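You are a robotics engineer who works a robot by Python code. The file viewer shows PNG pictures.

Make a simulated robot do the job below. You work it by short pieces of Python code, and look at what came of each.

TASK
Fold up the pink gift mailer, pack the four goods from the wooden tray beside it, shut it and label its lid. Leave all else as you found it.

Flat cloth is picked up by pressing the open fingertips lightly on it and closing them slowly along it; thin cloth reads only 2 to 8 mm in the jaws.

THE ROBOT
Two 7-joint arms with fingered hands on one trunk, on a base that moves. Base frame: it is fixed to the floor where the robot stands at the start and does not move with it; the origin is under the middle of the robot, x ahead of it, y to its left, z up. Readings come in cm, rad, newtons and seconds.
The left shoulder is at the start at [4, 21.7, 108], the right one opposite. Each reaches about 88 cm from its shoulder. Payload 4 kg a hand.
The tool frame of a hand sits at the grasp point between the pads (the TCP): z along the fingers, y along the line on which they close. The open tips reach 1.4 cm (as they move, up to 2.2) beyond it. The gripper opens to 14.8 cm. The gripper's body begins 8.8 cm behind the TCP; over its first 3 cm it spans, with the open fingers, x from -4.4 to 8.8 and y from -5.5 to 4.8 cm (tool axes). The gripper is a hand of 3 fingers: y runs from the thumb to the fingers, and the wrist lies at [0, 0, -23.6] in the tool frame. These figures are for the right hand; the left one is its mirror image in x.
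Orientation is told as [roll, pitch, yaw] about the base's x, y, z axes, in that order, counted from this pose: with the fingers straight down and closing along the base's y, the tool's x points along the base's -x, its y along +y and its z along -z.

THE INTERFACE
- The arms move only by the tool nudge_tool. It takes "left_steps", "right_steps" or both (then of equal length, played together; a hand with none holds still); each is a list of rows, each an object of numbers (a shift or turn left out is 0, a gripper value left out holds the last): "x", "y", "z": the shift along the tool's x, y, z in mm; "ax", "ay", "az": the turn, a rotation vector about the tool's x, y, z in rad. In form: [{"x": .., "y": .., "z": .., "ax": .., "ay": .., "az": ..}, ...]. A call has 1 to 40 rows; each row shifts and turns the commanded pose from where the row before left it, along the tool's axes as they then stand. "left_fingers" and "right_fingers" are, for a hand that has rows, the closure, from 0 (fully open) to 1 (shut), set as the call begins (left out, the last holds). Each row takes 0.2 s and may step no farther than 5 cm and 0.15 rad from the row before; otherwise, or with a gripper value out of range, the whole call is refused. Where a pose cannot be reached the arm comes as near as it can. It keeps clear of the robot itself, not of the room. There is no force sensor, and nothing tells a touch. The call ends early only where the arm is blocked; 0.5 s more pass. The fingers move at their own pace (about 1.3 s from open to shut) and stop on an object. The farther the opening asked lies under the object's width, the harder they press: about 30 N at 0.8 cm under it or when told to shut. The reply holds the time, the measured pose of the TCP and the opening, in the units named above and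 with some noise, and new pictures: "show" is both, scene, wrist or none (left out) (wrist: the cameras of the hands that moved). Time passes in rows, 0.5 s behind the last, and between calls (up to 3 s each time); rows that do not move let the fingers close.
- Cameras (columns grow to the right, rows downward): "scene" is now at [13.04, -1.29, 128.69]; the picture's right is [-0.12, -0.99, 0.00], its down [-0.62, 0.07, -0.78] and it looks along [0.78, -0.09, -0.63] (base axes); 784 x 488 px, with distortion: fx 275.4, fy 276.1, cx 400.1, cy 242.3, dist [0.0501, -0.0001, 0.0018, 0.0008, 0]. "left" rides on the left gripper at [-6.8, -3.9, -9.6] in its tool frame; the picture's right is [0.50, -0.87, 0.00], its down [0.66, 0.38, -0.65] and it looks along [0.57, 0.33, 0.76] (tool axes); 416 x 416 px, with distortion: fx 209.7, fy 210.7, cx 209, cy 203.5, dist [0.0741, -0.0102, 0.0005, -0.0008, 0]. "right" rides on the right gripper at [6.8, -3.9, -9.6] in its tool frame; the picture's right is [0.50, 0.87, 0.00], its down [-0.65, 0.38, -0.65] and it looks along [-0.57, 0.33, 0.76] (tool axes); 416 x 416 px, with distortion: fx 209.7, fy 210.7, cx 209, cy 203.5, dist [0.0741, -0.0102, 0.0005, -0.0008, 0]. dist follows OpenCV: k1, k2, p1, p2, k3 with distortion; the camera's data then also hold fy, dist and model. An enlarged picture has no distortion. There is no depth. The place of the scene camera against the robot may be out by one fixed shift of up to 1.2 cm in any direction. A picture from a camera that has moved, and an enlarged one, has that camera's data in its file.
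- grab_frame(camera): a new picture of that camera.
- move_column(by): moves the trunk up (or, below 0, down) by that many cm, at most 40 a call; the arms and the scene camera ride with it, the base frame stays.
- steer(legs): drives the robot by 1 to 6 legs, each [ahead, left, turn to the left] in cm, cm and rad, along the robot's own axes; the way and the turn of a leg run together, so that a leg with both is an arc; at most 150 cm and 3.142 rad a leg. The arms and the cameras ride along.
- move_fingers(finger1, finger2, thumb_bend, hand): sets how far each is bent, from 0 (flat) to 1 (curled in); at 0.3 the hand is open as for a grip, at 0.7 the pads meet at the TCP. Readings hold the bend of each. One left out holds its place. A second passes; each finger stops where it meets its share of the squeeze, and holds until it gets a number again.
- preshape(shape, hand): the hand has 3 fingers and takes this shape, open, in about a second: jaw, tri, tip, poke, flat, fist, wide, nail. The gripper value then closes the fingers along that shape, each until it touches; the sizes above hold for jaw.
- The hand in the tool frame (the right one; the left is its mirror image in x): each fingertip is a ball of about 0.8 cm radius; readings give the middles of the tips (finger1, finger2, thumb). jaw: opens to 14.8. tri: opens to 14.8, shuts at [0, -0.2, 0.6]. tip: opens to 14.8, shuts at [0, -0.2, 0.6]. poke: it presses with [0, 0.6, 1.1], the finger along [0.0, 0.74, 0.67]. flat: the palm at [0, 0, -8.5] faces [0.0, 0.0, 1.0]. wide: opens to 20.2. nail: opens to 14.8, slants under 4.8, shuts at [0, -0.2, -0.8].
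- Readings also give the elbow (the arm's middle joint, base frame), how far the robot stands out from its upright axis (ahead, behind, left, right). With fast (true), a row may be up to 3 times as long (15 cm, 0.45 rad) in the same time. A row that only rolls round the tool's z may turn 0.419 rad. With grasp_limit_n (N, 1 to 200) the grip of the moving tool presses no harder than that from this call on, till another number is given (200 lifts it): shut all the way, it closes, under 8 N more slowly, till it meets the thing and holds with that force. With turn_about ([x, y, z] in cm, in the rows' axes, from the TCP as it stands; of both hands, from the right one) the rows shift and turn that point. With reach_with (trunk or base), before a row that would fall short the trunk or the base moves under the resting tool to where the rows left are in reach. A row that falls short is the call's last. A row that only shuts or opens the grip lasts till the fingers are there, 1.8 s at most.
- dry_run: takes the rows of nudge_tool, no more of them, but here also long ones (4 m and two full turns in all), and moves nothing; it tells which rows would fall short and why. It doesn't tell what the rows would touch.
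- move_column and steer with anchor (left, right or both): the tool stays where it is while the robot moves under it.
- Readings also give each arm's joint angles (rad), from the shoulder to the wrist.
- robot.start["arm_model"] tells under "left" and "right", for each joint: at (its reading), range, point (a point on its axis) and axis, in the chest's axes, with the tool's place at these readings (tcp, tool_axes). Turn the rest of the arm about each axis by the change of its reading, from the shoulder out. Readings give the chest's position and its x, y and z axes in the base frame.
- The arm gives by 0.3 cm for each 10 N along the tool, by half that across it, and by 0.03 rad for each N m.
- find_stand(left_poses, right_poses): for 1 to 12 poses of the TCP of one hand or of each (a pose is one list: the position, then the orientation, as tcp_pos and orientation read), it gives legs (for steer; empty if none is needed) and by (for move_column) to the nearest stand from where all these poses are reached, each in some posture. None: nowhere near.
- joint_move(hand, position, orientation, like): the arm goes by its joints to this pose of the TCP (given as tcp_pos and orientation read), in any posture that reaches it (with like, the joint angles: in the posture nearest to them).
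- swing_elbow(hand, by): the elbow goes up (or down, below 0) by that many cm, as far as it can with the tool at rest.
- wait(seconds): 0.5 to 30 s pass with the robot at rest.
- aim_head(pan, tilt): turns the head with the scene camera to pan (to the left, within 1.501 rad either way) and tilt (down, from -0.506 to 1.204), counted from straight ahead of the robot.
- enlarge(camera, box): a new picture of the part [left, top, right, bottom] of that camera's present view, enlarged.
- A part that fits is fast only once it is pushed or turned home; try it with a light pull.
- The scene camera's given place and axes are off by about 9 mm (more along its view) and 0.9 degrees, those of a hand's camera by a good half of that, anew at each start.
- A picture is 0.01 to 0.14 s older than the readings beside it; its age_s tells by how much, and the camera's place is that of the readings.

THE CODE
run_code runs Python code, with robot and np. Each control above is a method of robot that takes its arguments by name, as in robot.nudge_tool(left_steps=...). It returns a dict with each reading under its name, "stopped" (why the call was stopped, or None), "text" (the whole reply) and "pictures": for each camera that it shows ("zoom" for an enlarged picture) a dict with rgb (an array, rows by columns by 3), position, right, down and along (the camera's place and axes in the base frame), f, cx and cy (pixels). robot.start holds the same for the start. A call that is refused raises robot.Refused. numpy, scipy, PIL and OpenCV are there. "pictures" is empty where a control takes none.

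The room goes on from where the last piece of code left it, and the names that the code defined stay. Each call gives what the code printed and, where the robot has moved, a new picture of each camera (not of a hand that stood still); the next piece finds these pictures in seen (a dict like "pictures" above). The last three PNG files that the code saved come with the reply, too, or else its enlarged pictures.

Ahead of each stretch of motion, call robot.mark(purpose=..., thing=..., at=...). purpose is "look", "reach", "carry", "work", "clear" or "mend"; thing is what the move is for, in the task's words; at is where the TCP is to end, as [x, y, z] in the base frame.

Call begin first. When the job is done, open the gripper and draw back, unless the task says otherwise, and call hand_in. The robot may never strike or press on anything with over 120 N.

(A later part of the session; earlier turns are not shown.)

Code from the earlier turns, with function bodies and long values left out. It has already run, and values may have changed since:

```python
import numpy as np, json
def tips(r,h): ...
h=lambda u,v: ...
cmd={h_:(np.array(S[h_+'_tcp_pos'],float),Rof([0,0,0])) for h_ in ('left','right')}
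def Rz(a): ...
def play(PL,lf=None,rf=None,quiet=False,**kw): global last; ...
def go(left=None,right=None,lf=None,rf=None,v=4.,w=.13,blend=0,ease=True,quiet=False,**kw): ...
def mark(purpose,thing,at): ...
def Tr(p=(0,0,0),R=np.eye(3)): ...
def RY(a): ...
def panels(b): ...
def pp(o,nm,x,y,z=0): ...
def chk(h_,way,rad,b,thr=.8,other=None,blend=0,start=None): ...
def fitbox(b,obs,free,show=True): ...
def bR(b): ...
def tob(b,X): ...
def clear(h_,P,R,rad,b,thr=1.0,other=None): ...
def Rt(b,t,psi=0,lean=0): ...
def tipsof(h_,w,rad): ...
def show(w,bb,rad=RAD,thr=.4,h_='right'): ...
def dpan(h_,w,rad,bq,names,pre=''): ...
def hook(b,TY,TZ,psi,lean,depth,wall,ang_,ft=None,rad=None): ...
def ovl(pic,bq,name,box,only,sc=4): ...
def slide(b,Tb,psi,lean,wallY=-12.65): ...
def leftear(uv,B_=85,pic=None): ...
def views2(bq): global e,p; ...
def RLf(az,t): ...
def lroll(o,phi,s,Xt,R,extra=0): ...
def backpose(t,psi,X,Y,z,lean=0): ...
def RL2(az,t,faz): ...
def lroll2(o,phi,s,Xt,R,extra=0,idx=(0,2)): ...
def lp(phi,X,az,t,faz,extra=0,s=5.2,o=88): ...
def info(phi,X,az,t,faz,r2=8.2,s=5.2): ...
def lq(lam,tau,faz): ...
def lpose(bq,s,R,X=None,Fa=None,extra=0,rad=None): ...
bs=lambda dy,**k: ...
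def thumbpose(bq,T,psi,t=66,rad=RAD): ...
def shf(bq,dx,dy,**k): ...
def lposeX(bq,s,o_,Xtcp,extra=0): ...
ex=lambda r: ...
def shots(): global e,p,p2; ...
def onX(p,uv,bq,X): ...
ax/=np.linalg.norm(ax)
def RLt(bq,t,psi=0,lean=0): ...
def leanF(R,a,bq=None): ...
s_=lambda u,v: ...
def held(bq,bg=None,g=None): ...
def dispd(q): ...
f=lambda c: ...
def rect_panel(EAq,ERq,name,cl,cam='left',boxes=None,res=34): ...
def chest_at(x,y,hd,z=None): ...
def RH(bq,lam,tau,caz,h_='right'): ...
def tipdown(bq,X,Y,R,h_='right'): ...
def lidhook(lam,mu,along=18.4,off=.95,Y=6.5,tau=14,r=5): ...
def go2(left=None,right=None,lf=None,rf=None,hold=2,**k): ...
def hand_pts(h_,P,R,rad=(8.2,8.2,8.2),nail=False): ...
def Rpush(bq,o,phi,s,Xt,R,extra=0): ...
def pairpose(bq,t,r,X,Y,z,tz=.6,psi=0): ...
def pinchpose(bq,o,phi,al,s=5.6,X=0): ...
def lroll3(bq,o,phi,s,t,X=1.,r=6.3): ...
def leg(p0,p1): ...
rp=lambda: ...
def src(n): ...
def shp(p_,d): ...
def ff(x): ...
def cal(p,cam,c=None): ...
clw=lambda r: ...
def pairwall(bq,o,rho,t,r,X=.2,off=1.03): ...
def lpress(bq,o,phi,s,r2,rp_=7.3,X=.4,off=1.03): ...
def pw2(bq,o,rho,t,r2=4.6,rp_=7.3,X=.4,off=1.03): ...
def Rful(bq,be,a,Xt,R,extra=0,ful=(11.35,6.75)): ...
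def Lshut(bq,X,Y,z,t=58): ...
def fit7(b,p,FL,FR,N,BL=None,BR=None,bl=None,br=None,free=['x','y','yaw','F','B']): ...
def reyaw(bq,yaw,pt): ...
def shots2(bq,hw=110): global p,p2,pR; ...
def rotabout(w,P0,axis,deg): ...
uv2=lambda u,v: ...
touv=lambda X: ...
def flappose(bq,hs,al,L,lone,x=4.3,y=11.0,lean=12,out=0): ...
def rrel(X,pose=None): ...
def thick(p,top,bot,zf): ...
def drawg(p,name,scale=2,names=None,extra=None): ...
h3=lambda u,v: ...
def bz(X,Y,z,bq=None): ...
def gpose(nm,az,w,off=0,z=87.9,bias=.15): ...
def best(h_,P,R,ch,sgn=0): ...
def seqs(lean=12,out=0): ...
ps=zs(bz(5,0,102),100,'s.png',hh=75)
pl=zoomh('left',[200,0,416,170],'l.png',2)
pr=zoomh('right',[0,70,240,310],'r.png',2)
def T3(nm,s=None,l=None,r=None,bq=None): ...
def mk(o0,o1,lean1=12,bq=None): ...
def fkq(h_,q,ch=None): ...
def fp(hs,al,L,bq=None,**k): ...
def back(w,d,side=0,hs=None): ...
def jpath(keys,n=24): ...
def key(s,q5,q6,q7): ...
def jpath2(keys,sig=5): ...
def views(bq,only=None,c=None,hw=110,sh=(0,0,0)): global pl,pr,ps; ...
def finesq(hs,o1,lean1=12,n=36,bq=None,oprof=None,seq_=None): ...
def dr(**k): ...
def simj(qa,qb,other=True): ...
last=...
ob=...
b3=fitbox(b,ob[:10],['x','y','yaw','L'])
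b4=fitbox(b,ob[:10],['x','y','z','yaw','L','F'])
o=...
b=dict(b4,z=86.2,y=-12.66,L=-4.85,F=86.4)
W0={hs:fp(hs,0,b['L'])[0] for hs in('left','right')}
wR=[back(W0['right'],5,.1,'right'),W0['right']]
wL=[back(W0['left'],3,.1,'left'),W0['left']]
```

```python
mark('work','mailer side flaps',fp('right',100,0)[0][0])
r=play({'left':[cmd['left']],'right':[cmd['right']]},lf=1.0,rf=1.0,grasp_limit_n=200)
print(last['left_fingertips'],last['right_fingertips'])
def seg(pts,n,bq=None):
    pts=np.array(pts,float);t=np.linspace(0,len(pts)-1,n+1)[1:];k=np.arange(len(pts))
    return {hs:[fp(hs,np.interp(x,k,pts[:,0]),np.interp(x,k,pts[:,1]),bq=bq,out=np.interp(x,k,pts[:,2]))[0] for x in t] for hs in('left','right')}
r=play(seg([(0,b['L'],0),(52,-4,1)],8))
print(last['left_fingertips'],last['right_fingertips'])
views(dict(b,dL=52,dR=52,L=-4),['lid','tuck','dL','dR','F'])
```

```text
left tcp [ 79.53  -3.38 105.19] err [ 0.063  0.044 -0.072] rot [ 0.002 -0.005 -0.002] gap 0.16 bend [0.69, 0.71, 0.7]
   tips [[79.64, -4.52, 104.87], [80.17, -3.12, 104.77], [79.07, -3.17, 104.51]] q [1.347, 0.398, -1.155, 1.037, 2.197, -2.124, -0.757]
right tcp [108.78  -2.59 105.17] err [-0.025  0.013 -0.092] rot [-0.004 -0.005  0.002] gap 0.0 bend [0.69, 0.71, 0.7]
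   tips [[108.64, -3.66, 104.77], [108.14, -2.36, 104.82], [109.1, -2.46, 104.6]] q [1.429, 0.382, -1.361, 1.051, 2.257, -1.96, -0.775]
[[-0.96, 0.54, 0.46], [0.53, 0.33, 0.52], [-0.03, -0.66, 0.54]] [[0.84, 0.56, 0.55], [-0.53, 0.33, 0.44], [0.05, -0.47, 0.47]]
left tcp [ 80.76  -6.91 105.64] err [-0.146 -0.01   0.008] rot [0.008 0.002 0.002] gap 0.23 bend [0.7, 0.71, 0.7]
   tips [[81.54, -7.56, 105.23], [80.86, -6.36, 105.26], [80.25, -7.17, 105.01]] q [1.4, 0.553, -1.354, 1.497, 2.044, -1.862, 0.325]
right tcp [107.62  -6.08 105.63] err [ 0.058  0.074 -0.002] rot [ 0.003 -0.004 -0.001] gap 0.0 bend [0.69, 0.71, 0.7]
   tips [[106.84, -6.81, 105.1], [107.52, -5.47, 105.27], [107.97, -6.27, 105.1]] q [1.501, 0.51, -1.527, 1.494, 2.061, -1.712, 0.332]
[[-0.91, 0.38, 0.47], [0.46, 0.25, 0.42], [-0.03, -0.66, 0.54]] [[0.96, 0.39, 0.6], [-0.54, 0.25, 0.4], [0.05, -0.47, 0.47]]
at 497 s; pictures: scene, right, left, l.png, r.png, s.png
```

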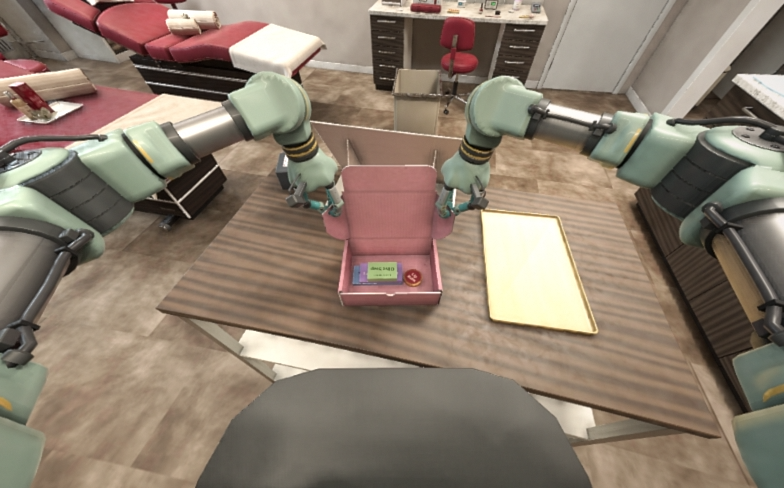

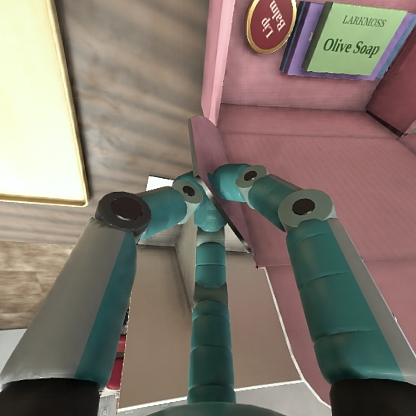

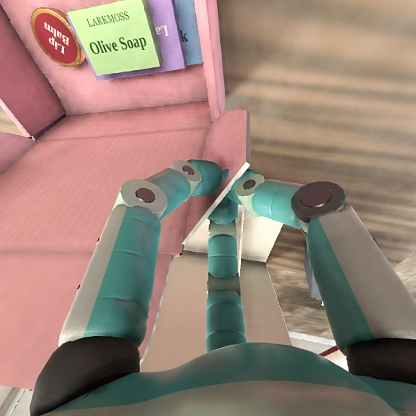

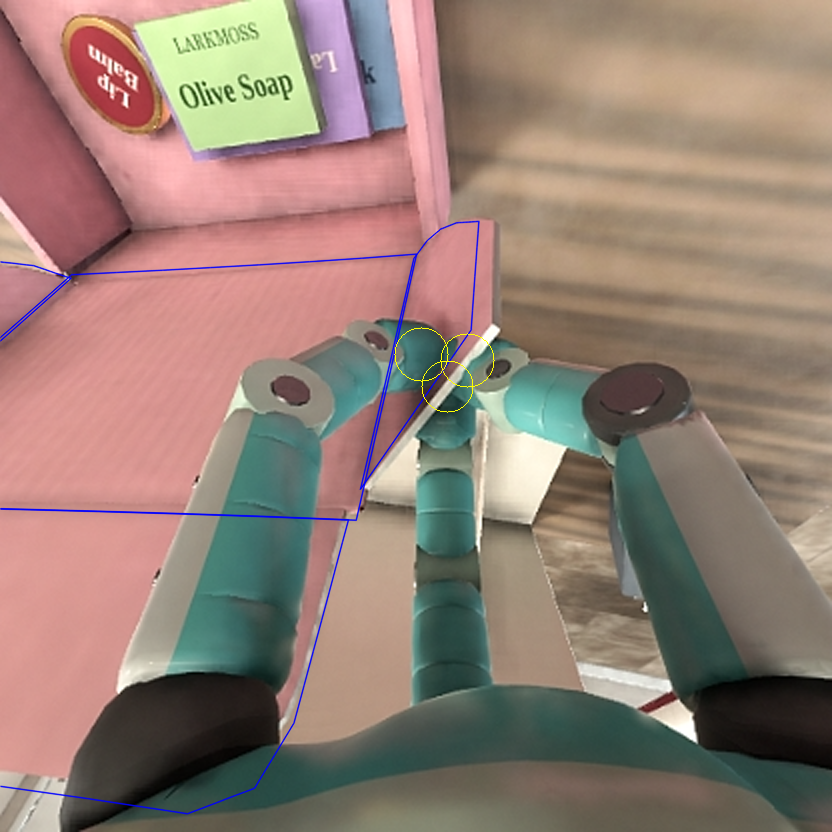

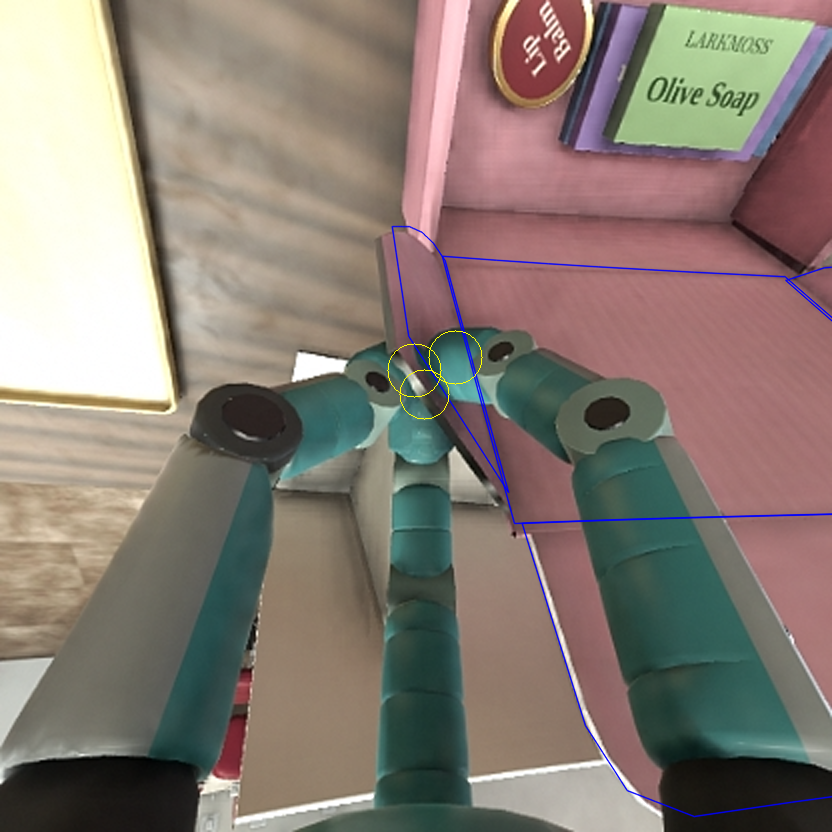

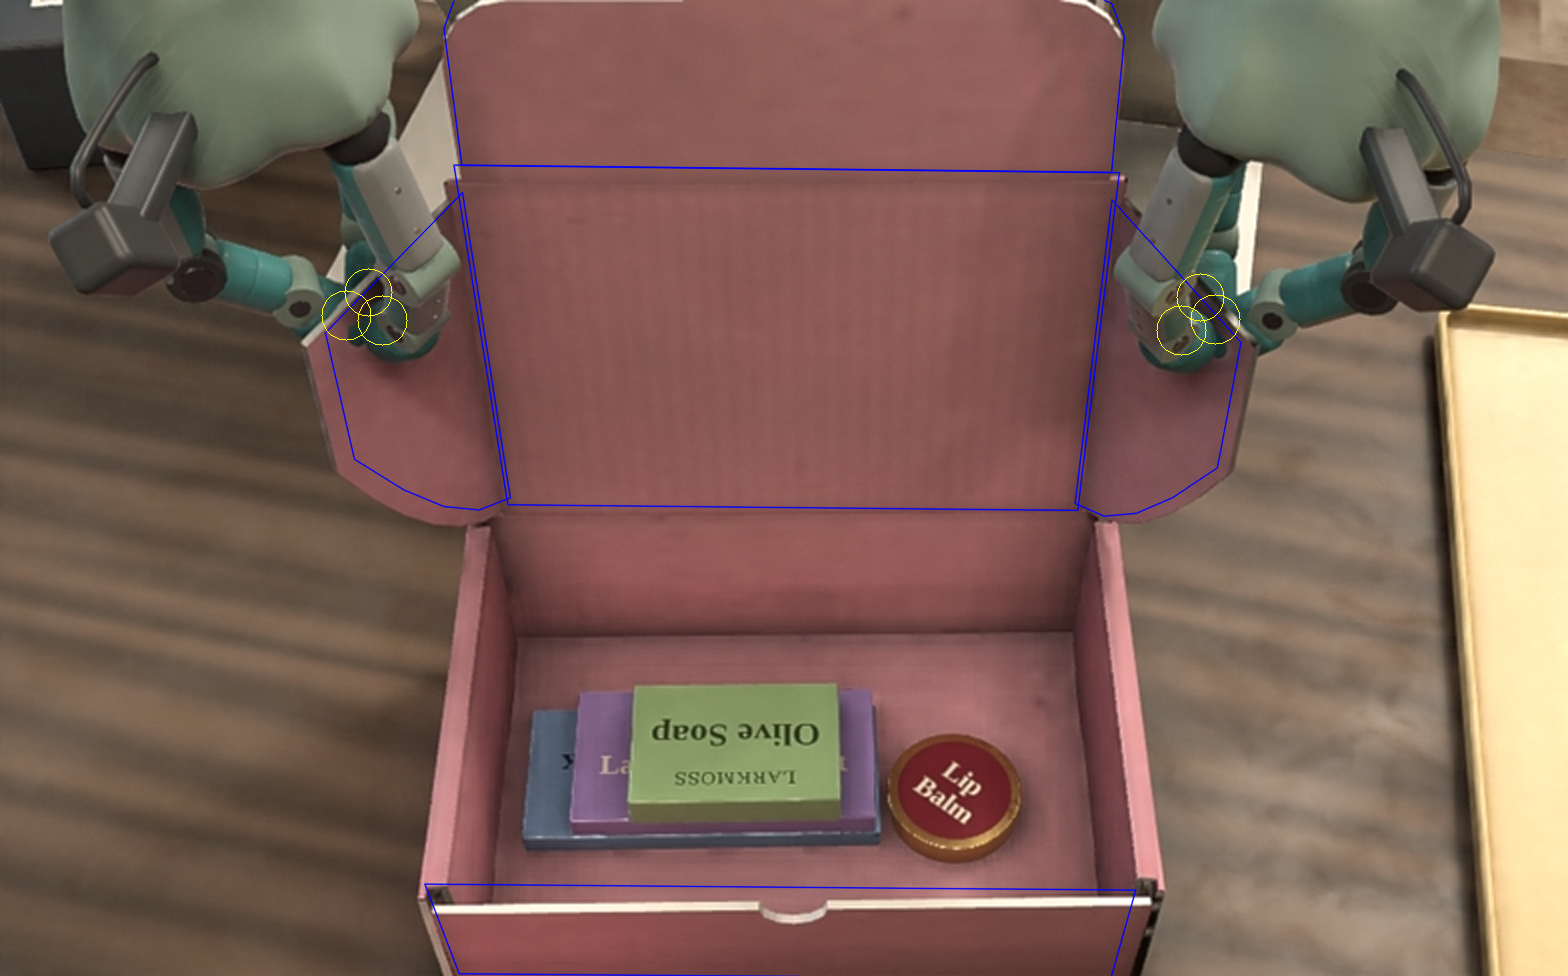

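```python
r=play(seg([(52,-4,1),(105,-3,3)],8))
print(last['left_fingertips'],last['right_fingertips'])
views(dict(b,dL=98,dR=98,L=-3),['lid','tuck','dL','dR','F'])
```

```text
left tcp [ 84.38  -8.01 105.72] err [-0.089  0.008  0.044] rot [-0.     0.003 -0.002] gap 0.23 bend [0.7, 0.71, 0.7]
   tips [[85.35, -7.8, 105.26], [84.01, -7.64, 105.26], [84.25, -8.58, 105.1]] q [1.536, 0.459, -1.585, 1.6, 1.977, -1.799, 1.435]
right tcp [104.23  -7.67 105.63] err [ 0.162 -0.201 -0.046] rot [ 0.003 -0.007 -0.006] gap 0.0 bend [0.69, 0.71, 0.7]
   tips [[103.3, -7.35, 105.14], [104.79, -7.26, 105.27], [104.32, -8.07, 105.1]] q [1.651, 0.384, -1.772, 1.58, 1.998, -1.627, 1.442]
[[-0.91, 0.38, 0.47], [0.43, 0.21, 0.51], [-0.03, -0.66, 0.54]] [[0.82, 0.51, 0.52], [-0.64, 0.18, 0.41], [0.05, -0.47, 0.47]]
at 499 s; pictures: scene, right, left, l.png, r.png, s.png
```

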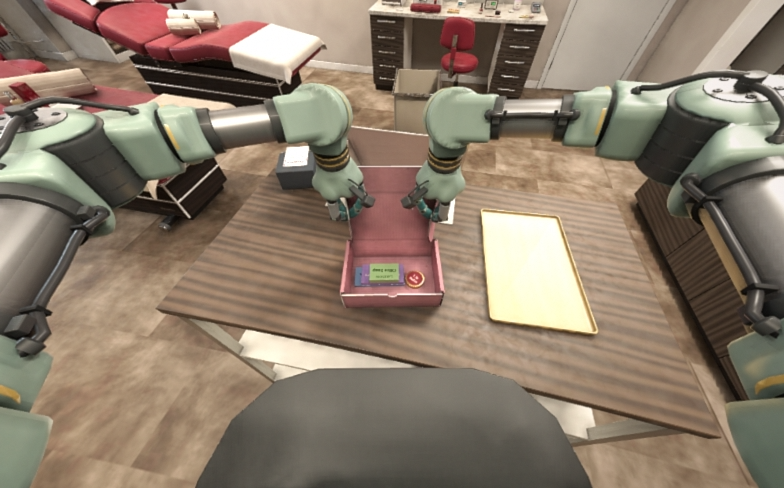

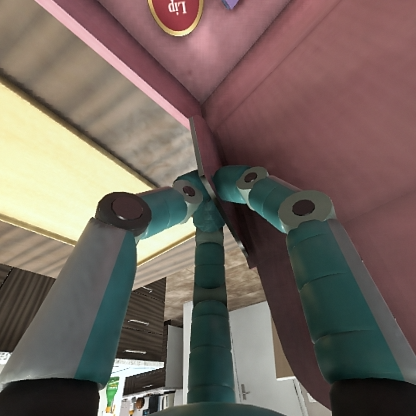

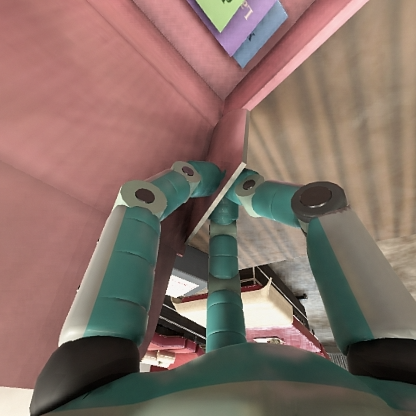

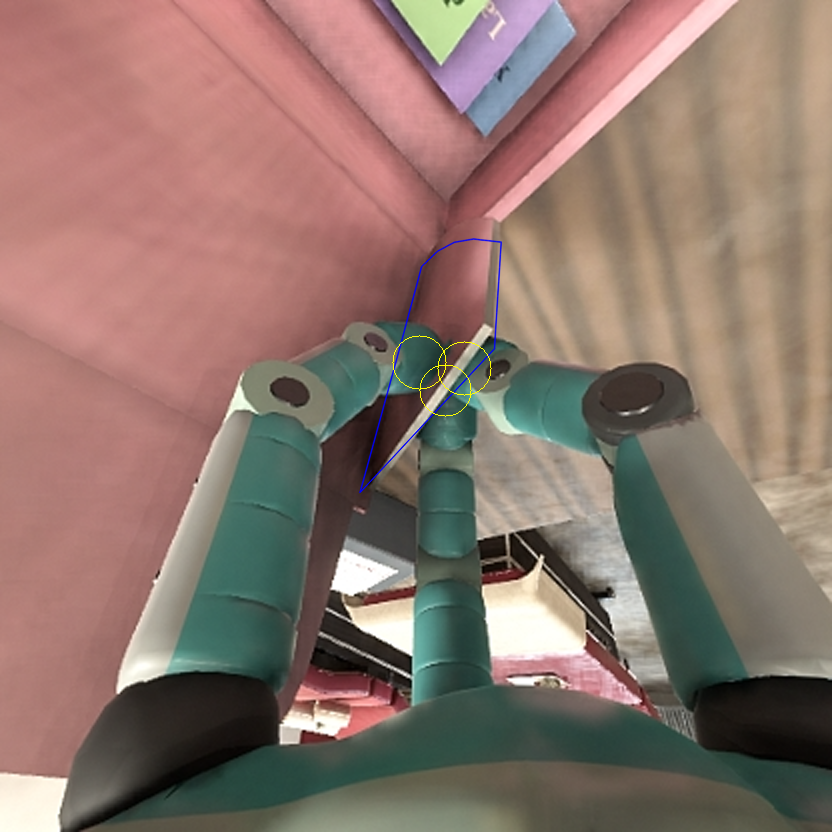

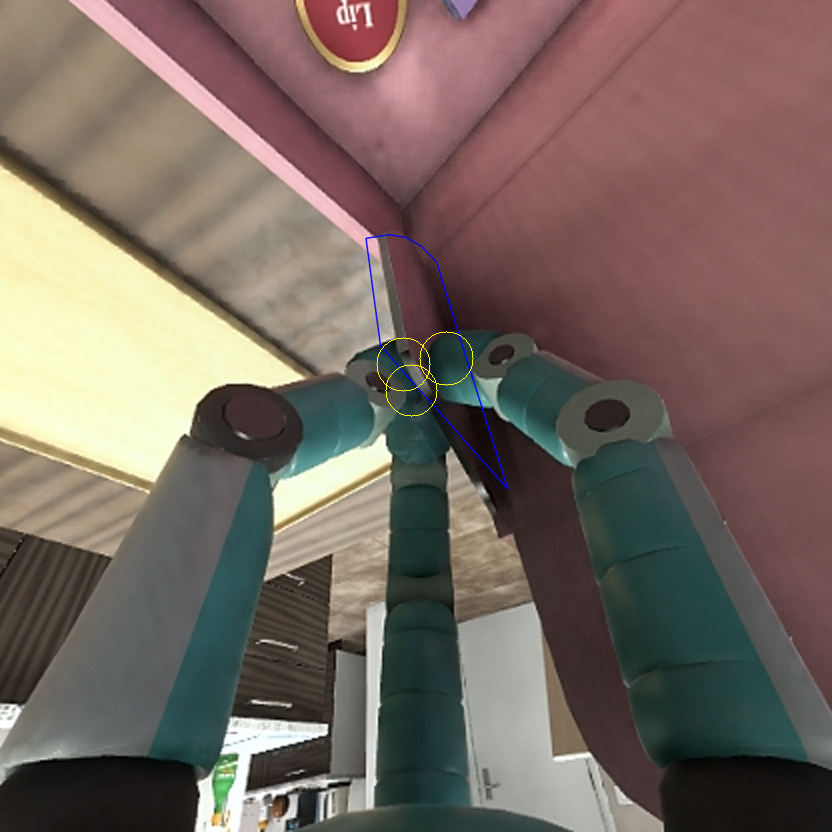

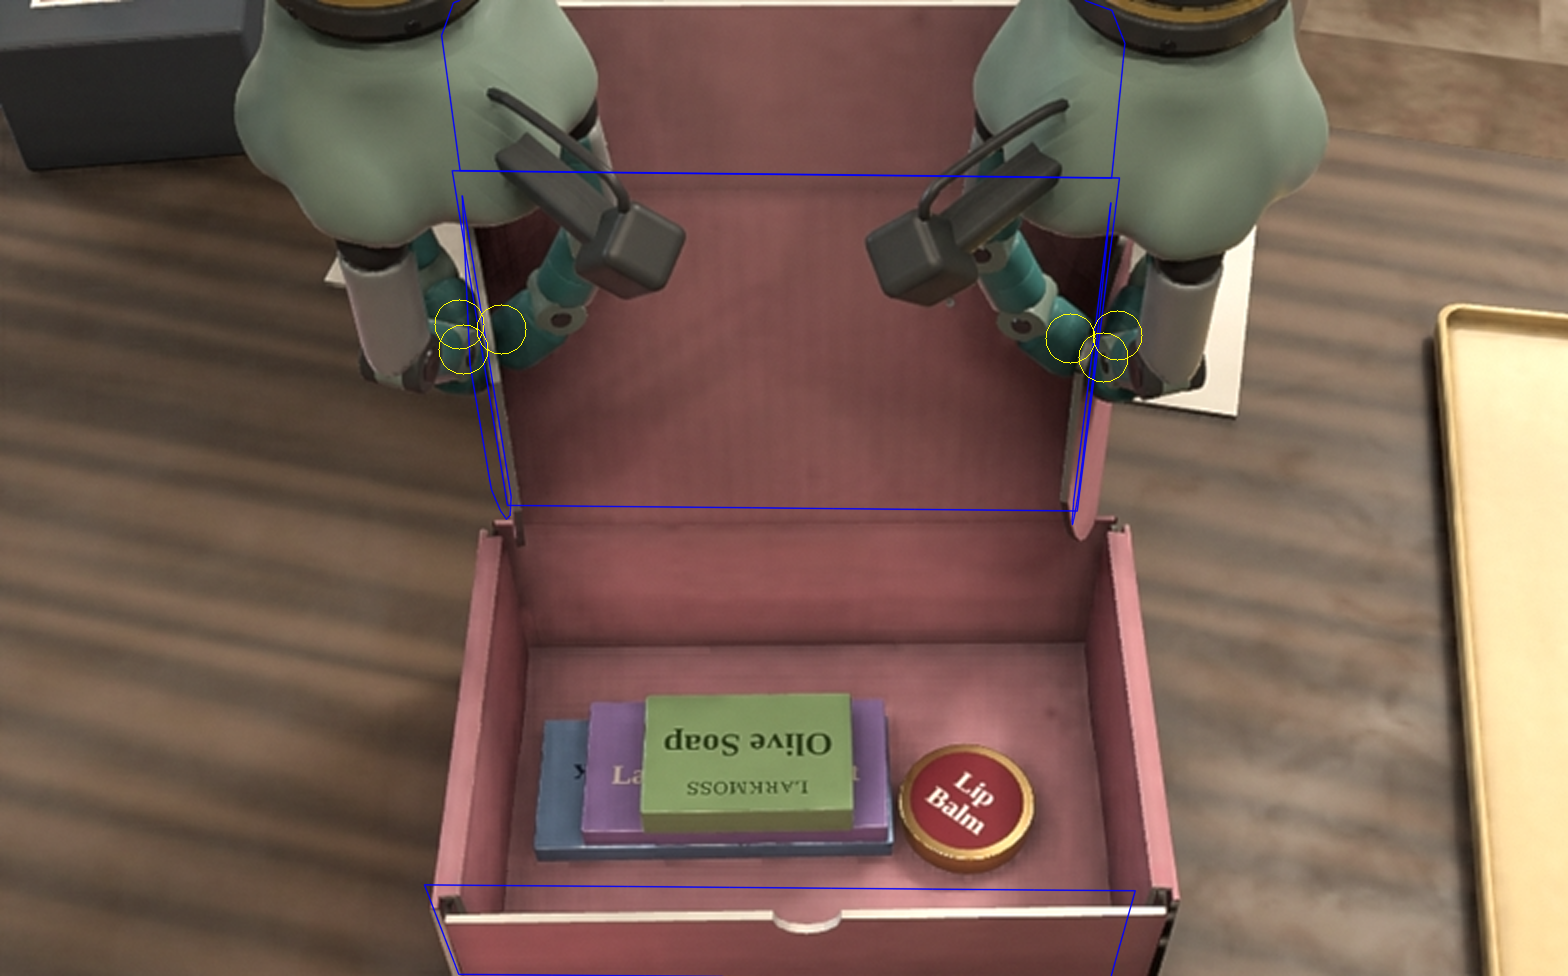

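```python
ob=[(ps,'F',7.1,-11.4,h(443,914),0),(ps,'F',7.1,11.4,h(1168,908),0),(ps,'F',7.1,0,h(806,911),0),(ps,'B',7.3,11.4,h(496,523),0),(ps,'B',7.3,-11.4,h(1117,519),0),
    (ps,'dL',6.15,-6.6,h(514,492),0),(ps,'dR',6.15,6.6,h(1066,503),0),(ps,'lid',14.88,0,h(790,187),.15),
    (pl,'dL',6.15,-12.1,h(488,326),0),(pl,'dL',6.15,-6.6,h(497,220),0),(pl,'lid',14.88,10.55,h(362,511),0),(pl,'base',7.53,10.9,h(447,198),.15),
    (pr,'dR',6.15,12.1,h(403,355),0),(pr,'dR',6.15,6.6,h(381,238),0),(pr,'lid',14.88,-10.55,h(505,537),0),(pr,'base',7.53,-10.9,h(404,206),.15)]
bA=fitbox(dict(b,dL=100,dR=105),ob,['x','y','yaw','L','dL','dR','B'])
def hinge(bq):
    o=panels(bq);return pp(o,'lid',0,0,0),bR(bq)@np.array([0,-1.,0])
H0,ax=hinge(bA);print(tob(bA,H0))
C0={hs:cmd[hs] for hs in cmd}
for hs,nm in(('left','dL'),('right','dR')):
    M=panels(bA)[nm][0];T_=tips(last,hs).mean(0);print(hs,(M[:3,:3].T@(T_-M[:3,3])).round(2))
for dL_ in (30,50,58,61):
    w={hs:rotabout(C0[hs],H0,ax,dL_) for hs in cmd};bb=dict(bA,L=bA['L']+dL_)
    for hs in w:
        c=clear(hs,*w[hs],(.6,)*3,bb,1.3);c.pop('dL',0);c.pop('dR',0);print(round(bb['L']),hs,tob(bA,w[hs][0]).round(1),c)
print(dr(**{hs:[rotabout(C0[hs],H0,ax,a) for a in np.linspace(0,60,21)[1:]] for hs in cmd}))
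```

```text
{'x': 95.06, 'y': -13.3, 'yaw': 93.1, 'L': -4.34, 'dL': 101.69, 'dR': 108.5, 'B': 87.53} res [ 1.4  0.8 -2.8 -1.6 -0.1 -0.4 -1.4 -1.1 -2.8 -2.3 -0.5  3.8 -0.1 -6.5  3.9 -4.5 -0.8  1.4  1.4 -3.7 -4.   1.6  0.5 -2.6 -1.7 -2.6 -2.8 -2.6  0.3 -5.4 -0.3
 -0.7]
Traceback (most recent call last):
  File "code318", line 8, in <module>
    H0,ax=hinge(bA);print(tob(bA,H0))
          ~~~~~^^^^
  File "code318", line 7, in hinge
    o=panels(bq);return pp(o,'lid',0,0,0),bR(bq)@np.array([0,-1.,0])
TypeError: hinge() takes 1 positional argument but 4 were given
at 499 s; pictures: none, as the robot has not moved
```

```python
import gc,dis,types
print([f for f in gc.get_objects() if isinstance(f,types.FunctionType) and f.__name__=='hinge'])
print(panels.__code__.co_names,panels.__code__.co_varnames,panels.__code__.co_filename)
ins=list(dis.get_instructions(panels));line=None;buf=[]
for i in ins:
    ln=i.positions.lineno if i.positions else None
    if ln!=line and buf: print(line,' '.join(buf));buf=[]
    line=ln
    if i.opname in('CACHE','PUSH_NULL','RESUME','PRECALL'): continue
    buf.append((i.opname.replace('LOAD_','').replace('FAST','').replace('GLOBAL','').replace('CONST','').replace('BINARY_','')[:7]+':'+i.argrepr.replace(' + NULL','').replace('NULL + ','')+(str(i.arg) if i.opname.startswith(('CALL','BUILD')) else '')).strip(':'))
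print(line,' '.join(buf))
```

```text
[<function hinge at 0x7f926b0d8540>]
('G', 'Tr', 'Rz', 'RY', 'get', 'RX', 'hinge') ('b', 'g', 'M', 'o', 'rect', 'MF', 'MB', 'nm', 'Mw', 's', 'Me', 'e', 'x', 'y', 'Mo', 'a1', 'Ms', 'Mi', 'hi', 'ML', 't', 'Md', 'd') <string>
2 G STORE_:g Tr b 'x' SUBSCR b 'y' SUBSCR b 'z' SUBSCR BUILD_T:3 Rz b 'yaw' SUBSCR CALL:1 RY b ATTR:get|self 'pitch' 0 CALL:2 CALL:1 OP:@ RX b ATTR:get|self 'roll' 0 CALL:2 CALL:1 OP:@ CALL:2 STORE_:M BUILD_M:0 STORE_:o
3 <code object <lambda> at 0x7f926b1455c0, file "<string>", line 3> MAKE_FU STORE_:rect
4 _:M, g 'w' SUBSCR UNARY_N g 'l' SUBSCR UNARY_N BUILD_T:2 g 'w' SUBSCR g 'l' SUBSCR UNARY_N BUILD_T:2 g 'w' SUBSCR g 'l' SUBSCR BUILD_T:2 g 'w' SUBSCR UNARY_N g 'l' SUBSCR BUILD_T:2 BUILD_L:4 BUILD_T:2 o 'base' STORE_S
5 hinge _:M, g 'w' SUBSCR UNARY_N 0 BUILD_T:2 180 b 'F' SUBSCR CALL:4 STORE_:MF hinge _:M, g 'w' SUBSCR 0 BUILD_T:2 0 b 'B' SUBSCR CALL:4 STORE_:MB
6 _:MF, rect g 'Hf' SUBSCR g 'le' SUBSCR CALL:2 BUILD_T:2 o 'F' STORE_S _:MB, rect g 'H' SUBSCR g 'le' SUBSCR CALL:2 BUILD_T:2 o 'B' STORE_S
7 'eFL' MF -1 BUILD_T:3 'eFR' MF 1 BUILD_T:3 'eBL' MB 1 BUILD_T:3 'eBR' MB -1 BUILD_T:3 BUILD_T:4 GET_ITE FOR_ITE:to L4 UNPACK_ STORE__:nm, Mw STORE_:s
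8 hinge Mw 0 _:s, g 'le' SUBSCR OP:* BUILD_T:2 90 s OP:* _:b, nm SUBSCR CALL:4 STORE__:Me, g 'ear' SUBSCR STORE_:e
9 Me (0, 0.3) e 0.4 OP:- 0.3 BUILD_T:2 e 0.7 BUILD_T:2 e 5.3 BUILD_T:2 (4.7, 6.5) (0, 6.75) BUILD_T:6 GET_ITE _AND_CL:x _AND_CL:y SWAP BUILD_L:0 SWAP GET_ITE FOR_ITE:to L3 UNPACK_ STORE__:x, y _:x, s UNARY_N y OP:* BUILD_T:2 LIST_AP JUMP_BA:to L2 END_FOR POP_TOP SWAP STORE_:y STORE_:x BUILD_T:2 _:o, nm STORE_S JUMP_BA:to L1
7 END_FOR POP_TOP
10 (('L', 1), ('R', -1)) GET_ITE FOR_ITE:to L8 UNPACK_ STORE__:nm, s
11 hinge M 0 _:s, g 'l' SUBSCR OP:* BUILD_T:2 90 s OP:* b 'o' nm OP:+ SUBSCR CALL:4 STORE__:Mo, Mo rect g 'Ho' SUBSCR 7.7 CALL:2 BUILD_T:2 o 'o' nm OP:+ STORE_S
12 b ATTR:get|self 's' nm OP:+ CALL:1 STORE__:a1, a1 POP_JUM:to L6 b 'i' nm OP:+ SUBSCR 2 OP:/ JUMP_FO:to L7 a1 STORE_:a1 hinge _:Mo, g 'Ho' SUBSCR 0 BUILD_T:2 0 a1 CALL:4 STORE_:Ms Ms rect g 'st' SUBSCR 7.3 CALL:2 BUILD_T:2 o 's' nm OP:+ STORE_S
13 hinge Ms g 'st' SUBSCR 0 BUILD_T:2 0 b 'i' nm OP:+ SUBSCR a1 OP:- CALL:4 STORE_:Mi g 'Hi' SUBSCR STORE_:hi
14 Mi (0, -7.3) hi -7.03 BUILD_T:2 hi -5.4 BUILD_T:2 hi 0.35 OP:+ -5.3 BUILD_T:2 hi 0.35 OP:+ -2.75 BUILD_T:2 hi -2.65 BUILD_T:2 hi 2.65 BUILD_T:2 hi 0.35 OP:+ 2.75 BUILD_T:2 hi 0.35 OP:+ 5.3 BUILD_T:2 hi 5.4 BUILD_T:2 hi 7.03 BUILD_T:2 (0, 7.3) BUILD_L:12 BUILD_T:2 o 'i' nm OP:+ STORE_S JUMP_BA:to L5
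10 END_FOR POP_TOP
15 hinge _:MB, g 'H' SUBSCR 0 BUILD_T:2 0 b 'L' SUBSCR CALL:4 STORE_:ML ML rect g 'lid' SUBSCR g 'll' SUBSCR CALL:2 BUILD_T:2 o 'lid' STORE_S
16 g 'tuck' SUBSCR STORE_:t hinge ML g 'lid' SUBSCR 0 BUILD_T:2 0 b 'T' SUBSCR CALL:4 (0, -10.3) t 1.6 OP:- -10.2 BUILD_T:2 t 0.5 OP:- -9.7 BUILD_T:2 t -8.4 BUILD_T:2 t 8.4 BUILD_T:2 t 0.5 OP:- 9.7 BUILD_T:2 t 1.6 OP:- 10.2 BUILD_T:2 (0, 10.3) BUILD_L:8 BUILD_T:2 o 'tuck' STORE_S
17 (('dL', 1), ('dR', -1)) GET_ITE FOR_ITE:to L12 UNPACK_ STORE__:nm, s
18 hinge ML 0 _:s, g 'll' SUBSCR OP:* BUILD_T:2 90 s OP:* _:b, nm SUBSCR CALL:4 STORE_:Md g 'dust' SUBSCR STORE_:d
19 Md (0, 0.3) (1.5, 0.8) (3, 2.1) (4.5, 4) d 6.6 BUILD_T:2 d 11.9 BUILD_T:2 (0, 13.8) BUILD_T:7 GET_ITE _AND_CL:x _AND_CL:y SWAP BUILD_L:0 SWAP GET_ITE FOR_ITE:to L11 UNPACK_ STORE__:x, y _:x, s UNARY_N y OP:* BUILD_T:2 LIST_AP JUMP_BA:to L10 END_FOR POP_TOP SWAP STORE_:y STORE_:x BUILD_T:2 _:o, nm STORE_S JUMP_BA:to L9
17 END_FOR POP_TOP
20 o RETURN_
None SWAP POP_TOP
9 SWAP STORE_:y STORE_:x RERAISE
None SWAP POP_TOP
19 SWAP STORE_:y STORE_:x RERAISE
at 499 s; pictures: none, as the robot has not moved
```

```python
def hinge(M,xy,az,a): return M@Tr((xy[0],xy[1],0),Rz(az)@RY(-a))
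o_new=panels(b4);print('check',max(np.abs(o_new[k][0]-o[k][0]).max() for k in o))
def lidaxis(bq): return pp(panels(bq),'lid',0,0,0),bR(bq)@np.array([0,-1.,0])
H0,ax=lidaxis(bA);print(tob(bA,H0))
C0={hs:cmd[hs] for hs in cmd}
for hs,nm in(('left','dL'),('right','dR')):
    M=panels(bA)[nm][0];T_=tips(last,hs).mean(0);print(hs,(M[:3,:3].T@(T_-M[:3,3])).round(2))
for dL_ in (30,50,58,61):
    w={hs:rotabout(C0[hs],H0,ax,dL_) for hs in cmd};bb=dict(bA,L=bA['L']+dL_)
    for hs in w:
        c=clear(hs,*w[hs],(.6,)*3,bb,1.3);c.pop('dL',0);c.pop('dR',0);print(round(bb['L']),hs,tob(bA,w[hs][0]).round(1),c)
print(dr(**{hs:[rotabout(C0[hs],H0,ax,a) for a in np.linspace(0,60,21)[1:]] for hs in cmd}))
```

```text
check 3.469446951953614e-18
[ 7.99 -0.    7.29]
left [  3.51 -11.38  -0.39]
right [ 4.28 11.27 -0.2 ]
26 left [ 0.  10.3 16.8] {}
26 right [-0.4 -9.3 16.5] {}
46 left [-2.7 10.3 13.5] {}
46 right [-3.  -9.3 13.1] {}
54 left [-3.5 10.3 11.9] {}
54 right [-3.7 -9.3 11.5] {}
57 left [-3.7 10.3 11.3] {'F': ('f2p', 0.92), 'eFL': ('f2p', 1.25), 'oL': ('f2p', 1.04), 'sL': ('f2m', 1.24), 'iL': ('f2m', 1.26)}
57 right [-4.  -9.3 10.9] {'F': ('f2p', 0.59), 'eFR': ('f2p', 1.18), 'oR': ('f2p', 1.18), 'sR': ('f2m', 0.97), 'iR': ('f2m', 0.97)}
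every row is in reach
at 499 s; pictures: scene
```

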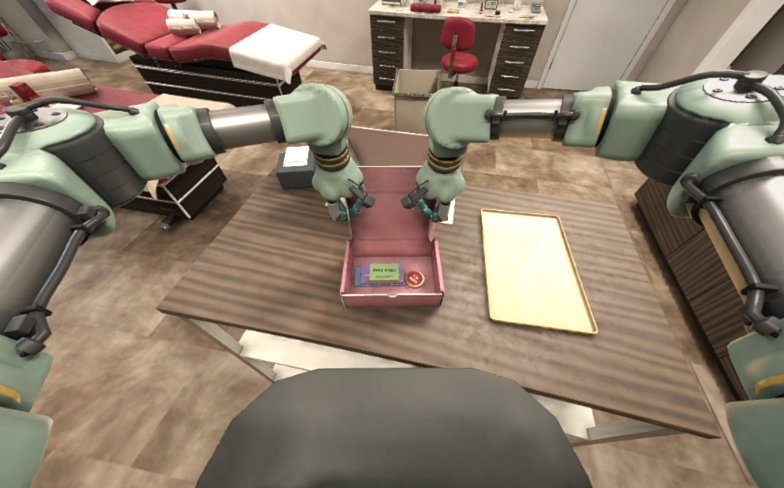

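```python
eY=bR(bA)[:,1]
def swing(a,dl=0,dr_=0):
    out={}
    for hs,sg,dy in(('left',1,dl),('right',-1,dr_)):
        w=rotabout(C0[hs],H0,ax,a);out[hs]=(w[0]+eY*sg*dy,w[1])
    return out
def swingseg(k0,k1,n):
    S=[swing(*(np.array(k0)+(np.array(k1)-np.array(k0))*t)) for t in np.linspace(0,1,n+1)[1:]];return {hs:[s[hs] for s in S] for hs in('left','right')}
mark('work','mailer lid',swing(58)['right'][0])
r=play(swingseg((0,0,0),(34,0,.3),7))
bb=dict(bA,L=30,dL=101,dR=104)
views(bb,['lid','tuck','dL','dR','F'],c=bz(0,0,97))
```

```text
left tcp [ 84.76 -14.65 102.55] err [-0.058 -0.196  0.156] rot [ 0.003 -0.001 -0.001] gap 0.22 bend [0.7, 0.71, 0.7]
   tips [[85.72, -14.21, 102.27], [84.38, -14.09, 102.38], [84.61, -14.87, 101.87]] q [1.365, 0.56, -1.759, 2.283, 1.185, -1.986, 2.154]
right tcp [104.76 -13.97 102.09] err [ 0.049 -0.168 -0.017] rot [ 0.001  0.005 -0.005] gap 0.01 bend [0.69, 0.71, 0.7]
   tips [[103.82, -13.44, 101.9], [105.3, -13.33, 102.16], [104.83, -14.01, 101.43]] q [1.532, 0.449, -1.974, 2.253, 1.161, -1.847, 2.316]
at 501 s; pictures: scene, right, left, l.png, r.png, s.png
```

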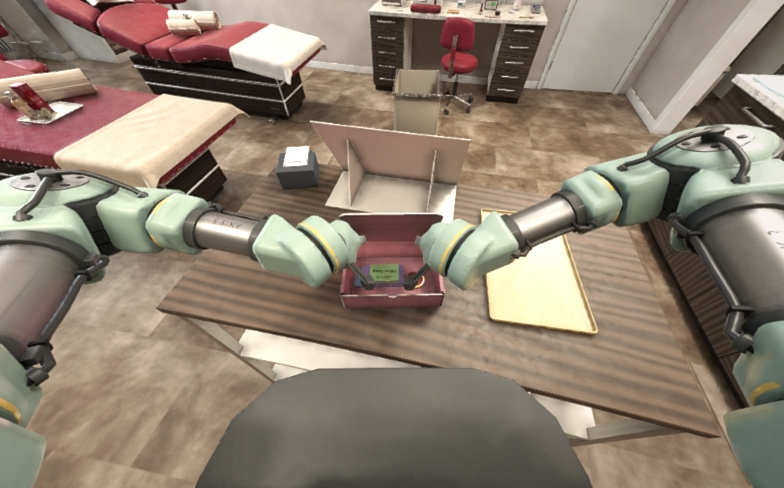

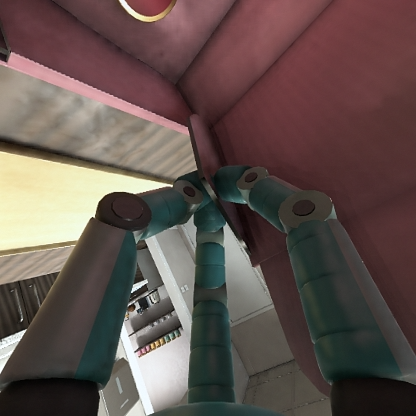

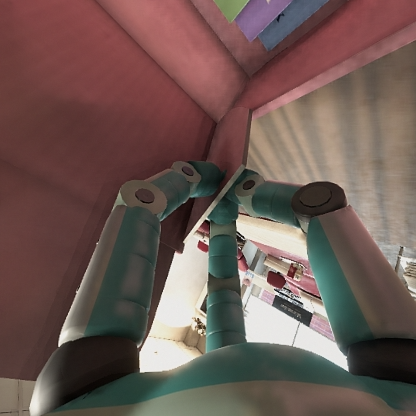

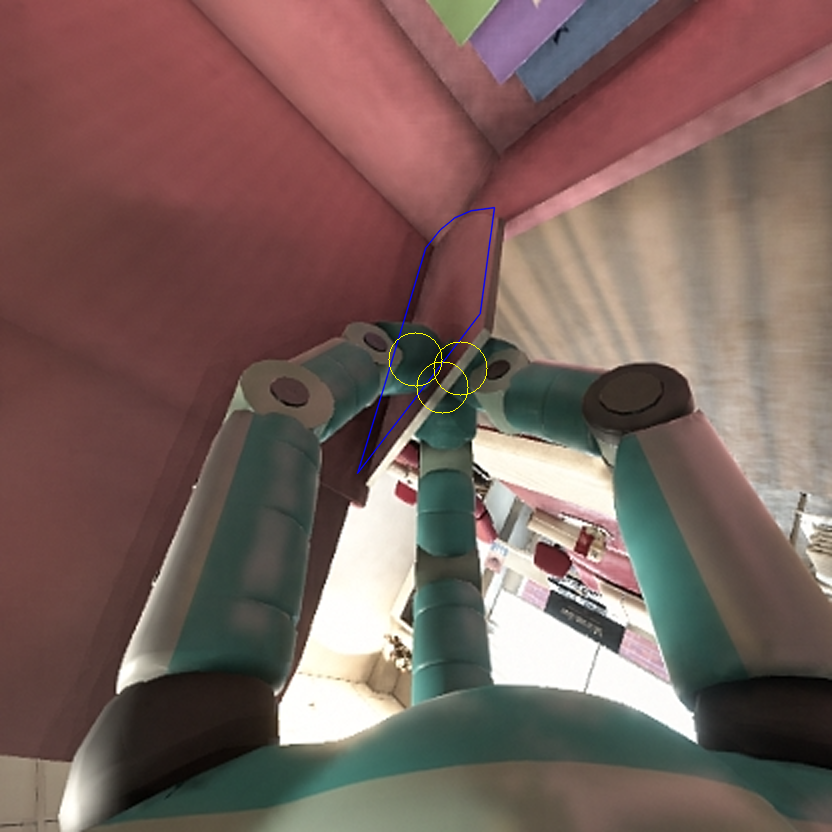

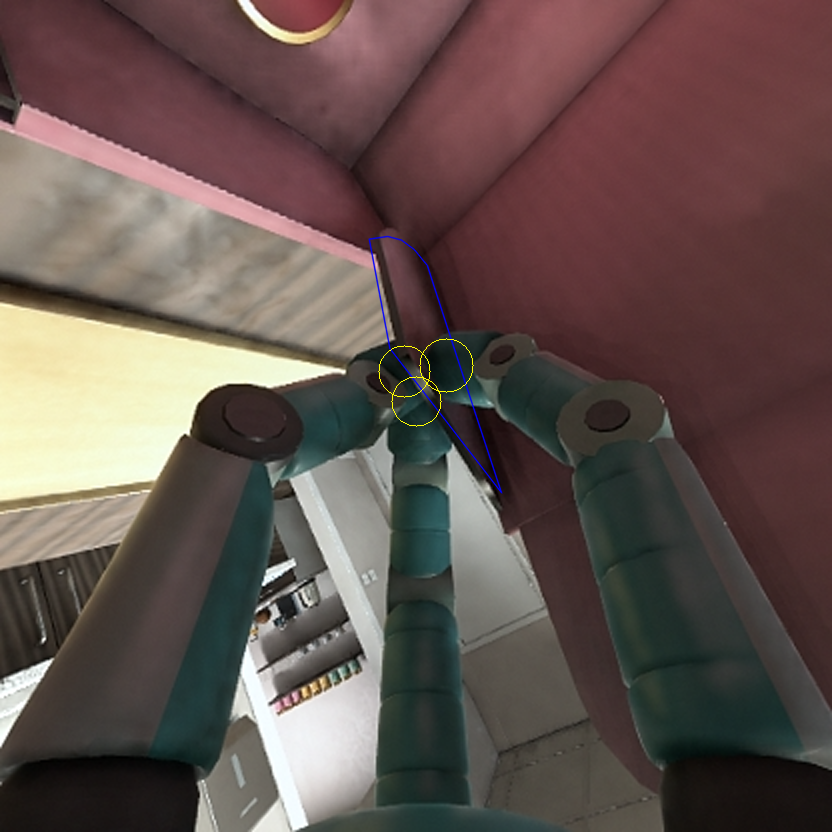

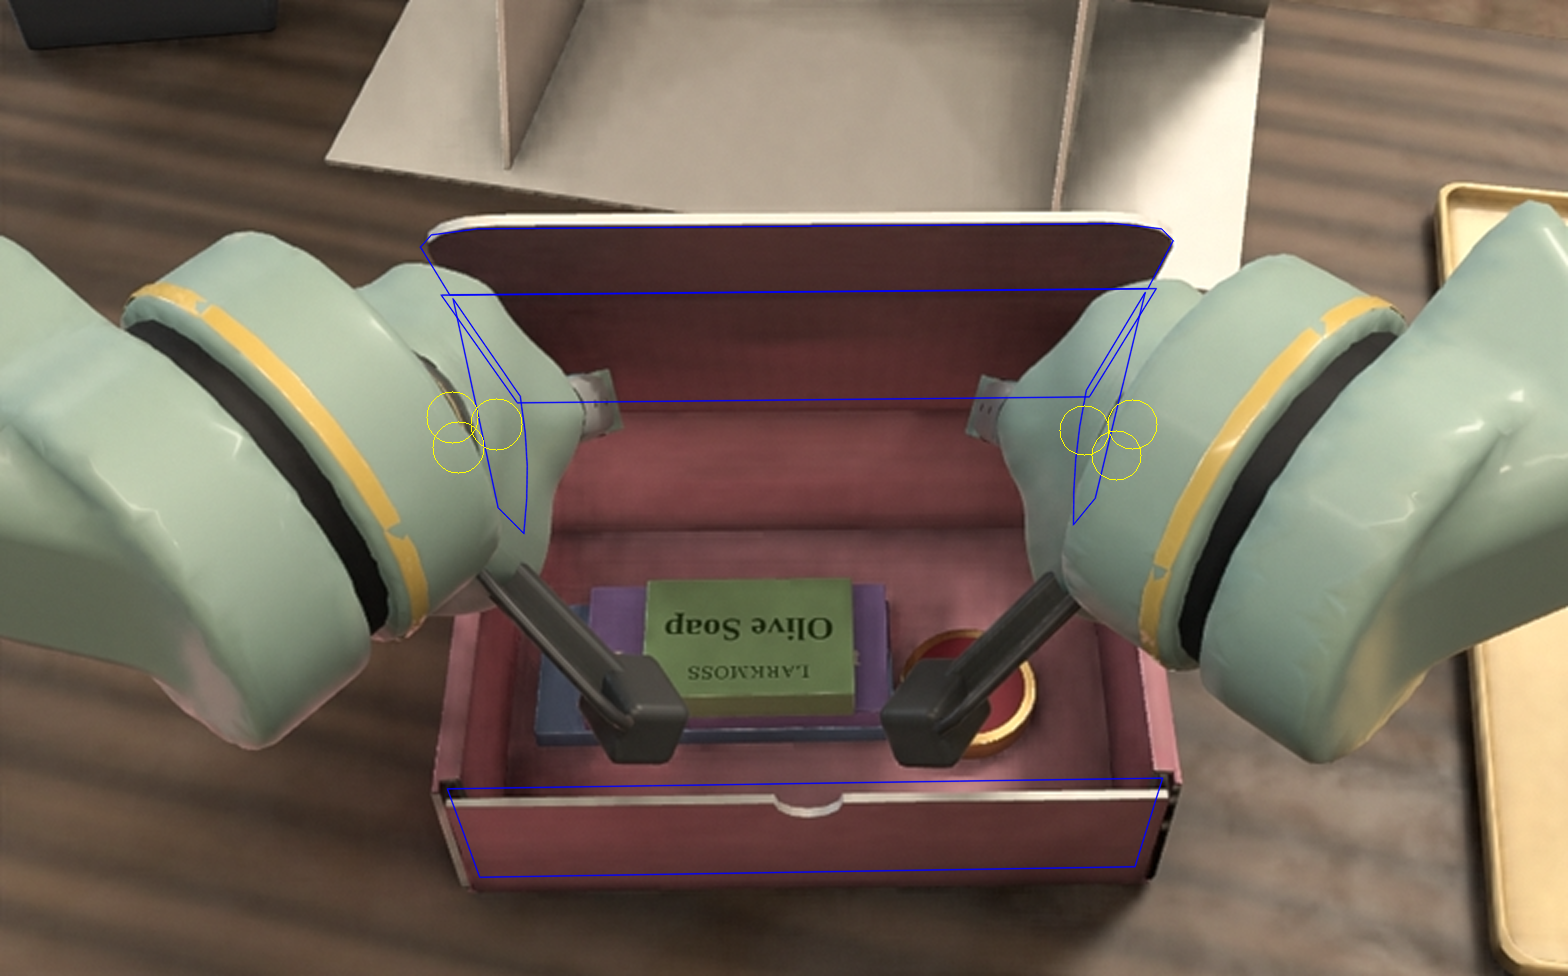

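```python
s1=swingseg((34,0,.3),(51,.15,.75),4);s2=swingseg((51,.15,.75),(58.5,.6,1.4),3)
r=play({hs:s1[hs]+s2[hs] for hs in s1})
bb=dict(bA,L=53,dL=90,dR=90)
views(bb,['lid','tuck','dL','dR','F'],c=bz(-2,0,97))
print(last['left_fingertips'],last['right_fingertips'])
```

```text
left tcp [ 84.3  -17.4   98.09] err [-0.077  0.     0.059] rot [ 0.002 -0.005 -0.003] gap 0.23 bend [0.69, 0.72, 0.7]
   tips [[85.26, -16.88, 98.0], [83.98, -16.8, 98.22], [84.14, -17.32, 97.38]] q [1.058, 0.52, -1.988, 2.279, 0.559, -2.323, 2.442]
right tcp [105.94 -16.55  97.52] err [-0.019 -0.051 -0.073] rot [-0.004 -0.001  0.004] gap 0.04 bend [0.69, 0.72, 0.7]
   tips [[104.85, -16.04, 97.42], [106.21, -16.0, 97.75], [105.99, -16.31, 96.9]] q [1.1, 0.468, -2.046, 2.255, 0.586, -2.318, 2.532]
[[-0.91, 0.38, 0.47], [0.38, 0.27, 0.51], [-0.02, -0.63, 0.37]] [[1.0, 0.4, 0.56], [-0.39, 0.35, 0.39], [0.05, -0.47, 0.47]]
at 503 s; pictures: scene, right, left, l.png, r.png, s.png
```

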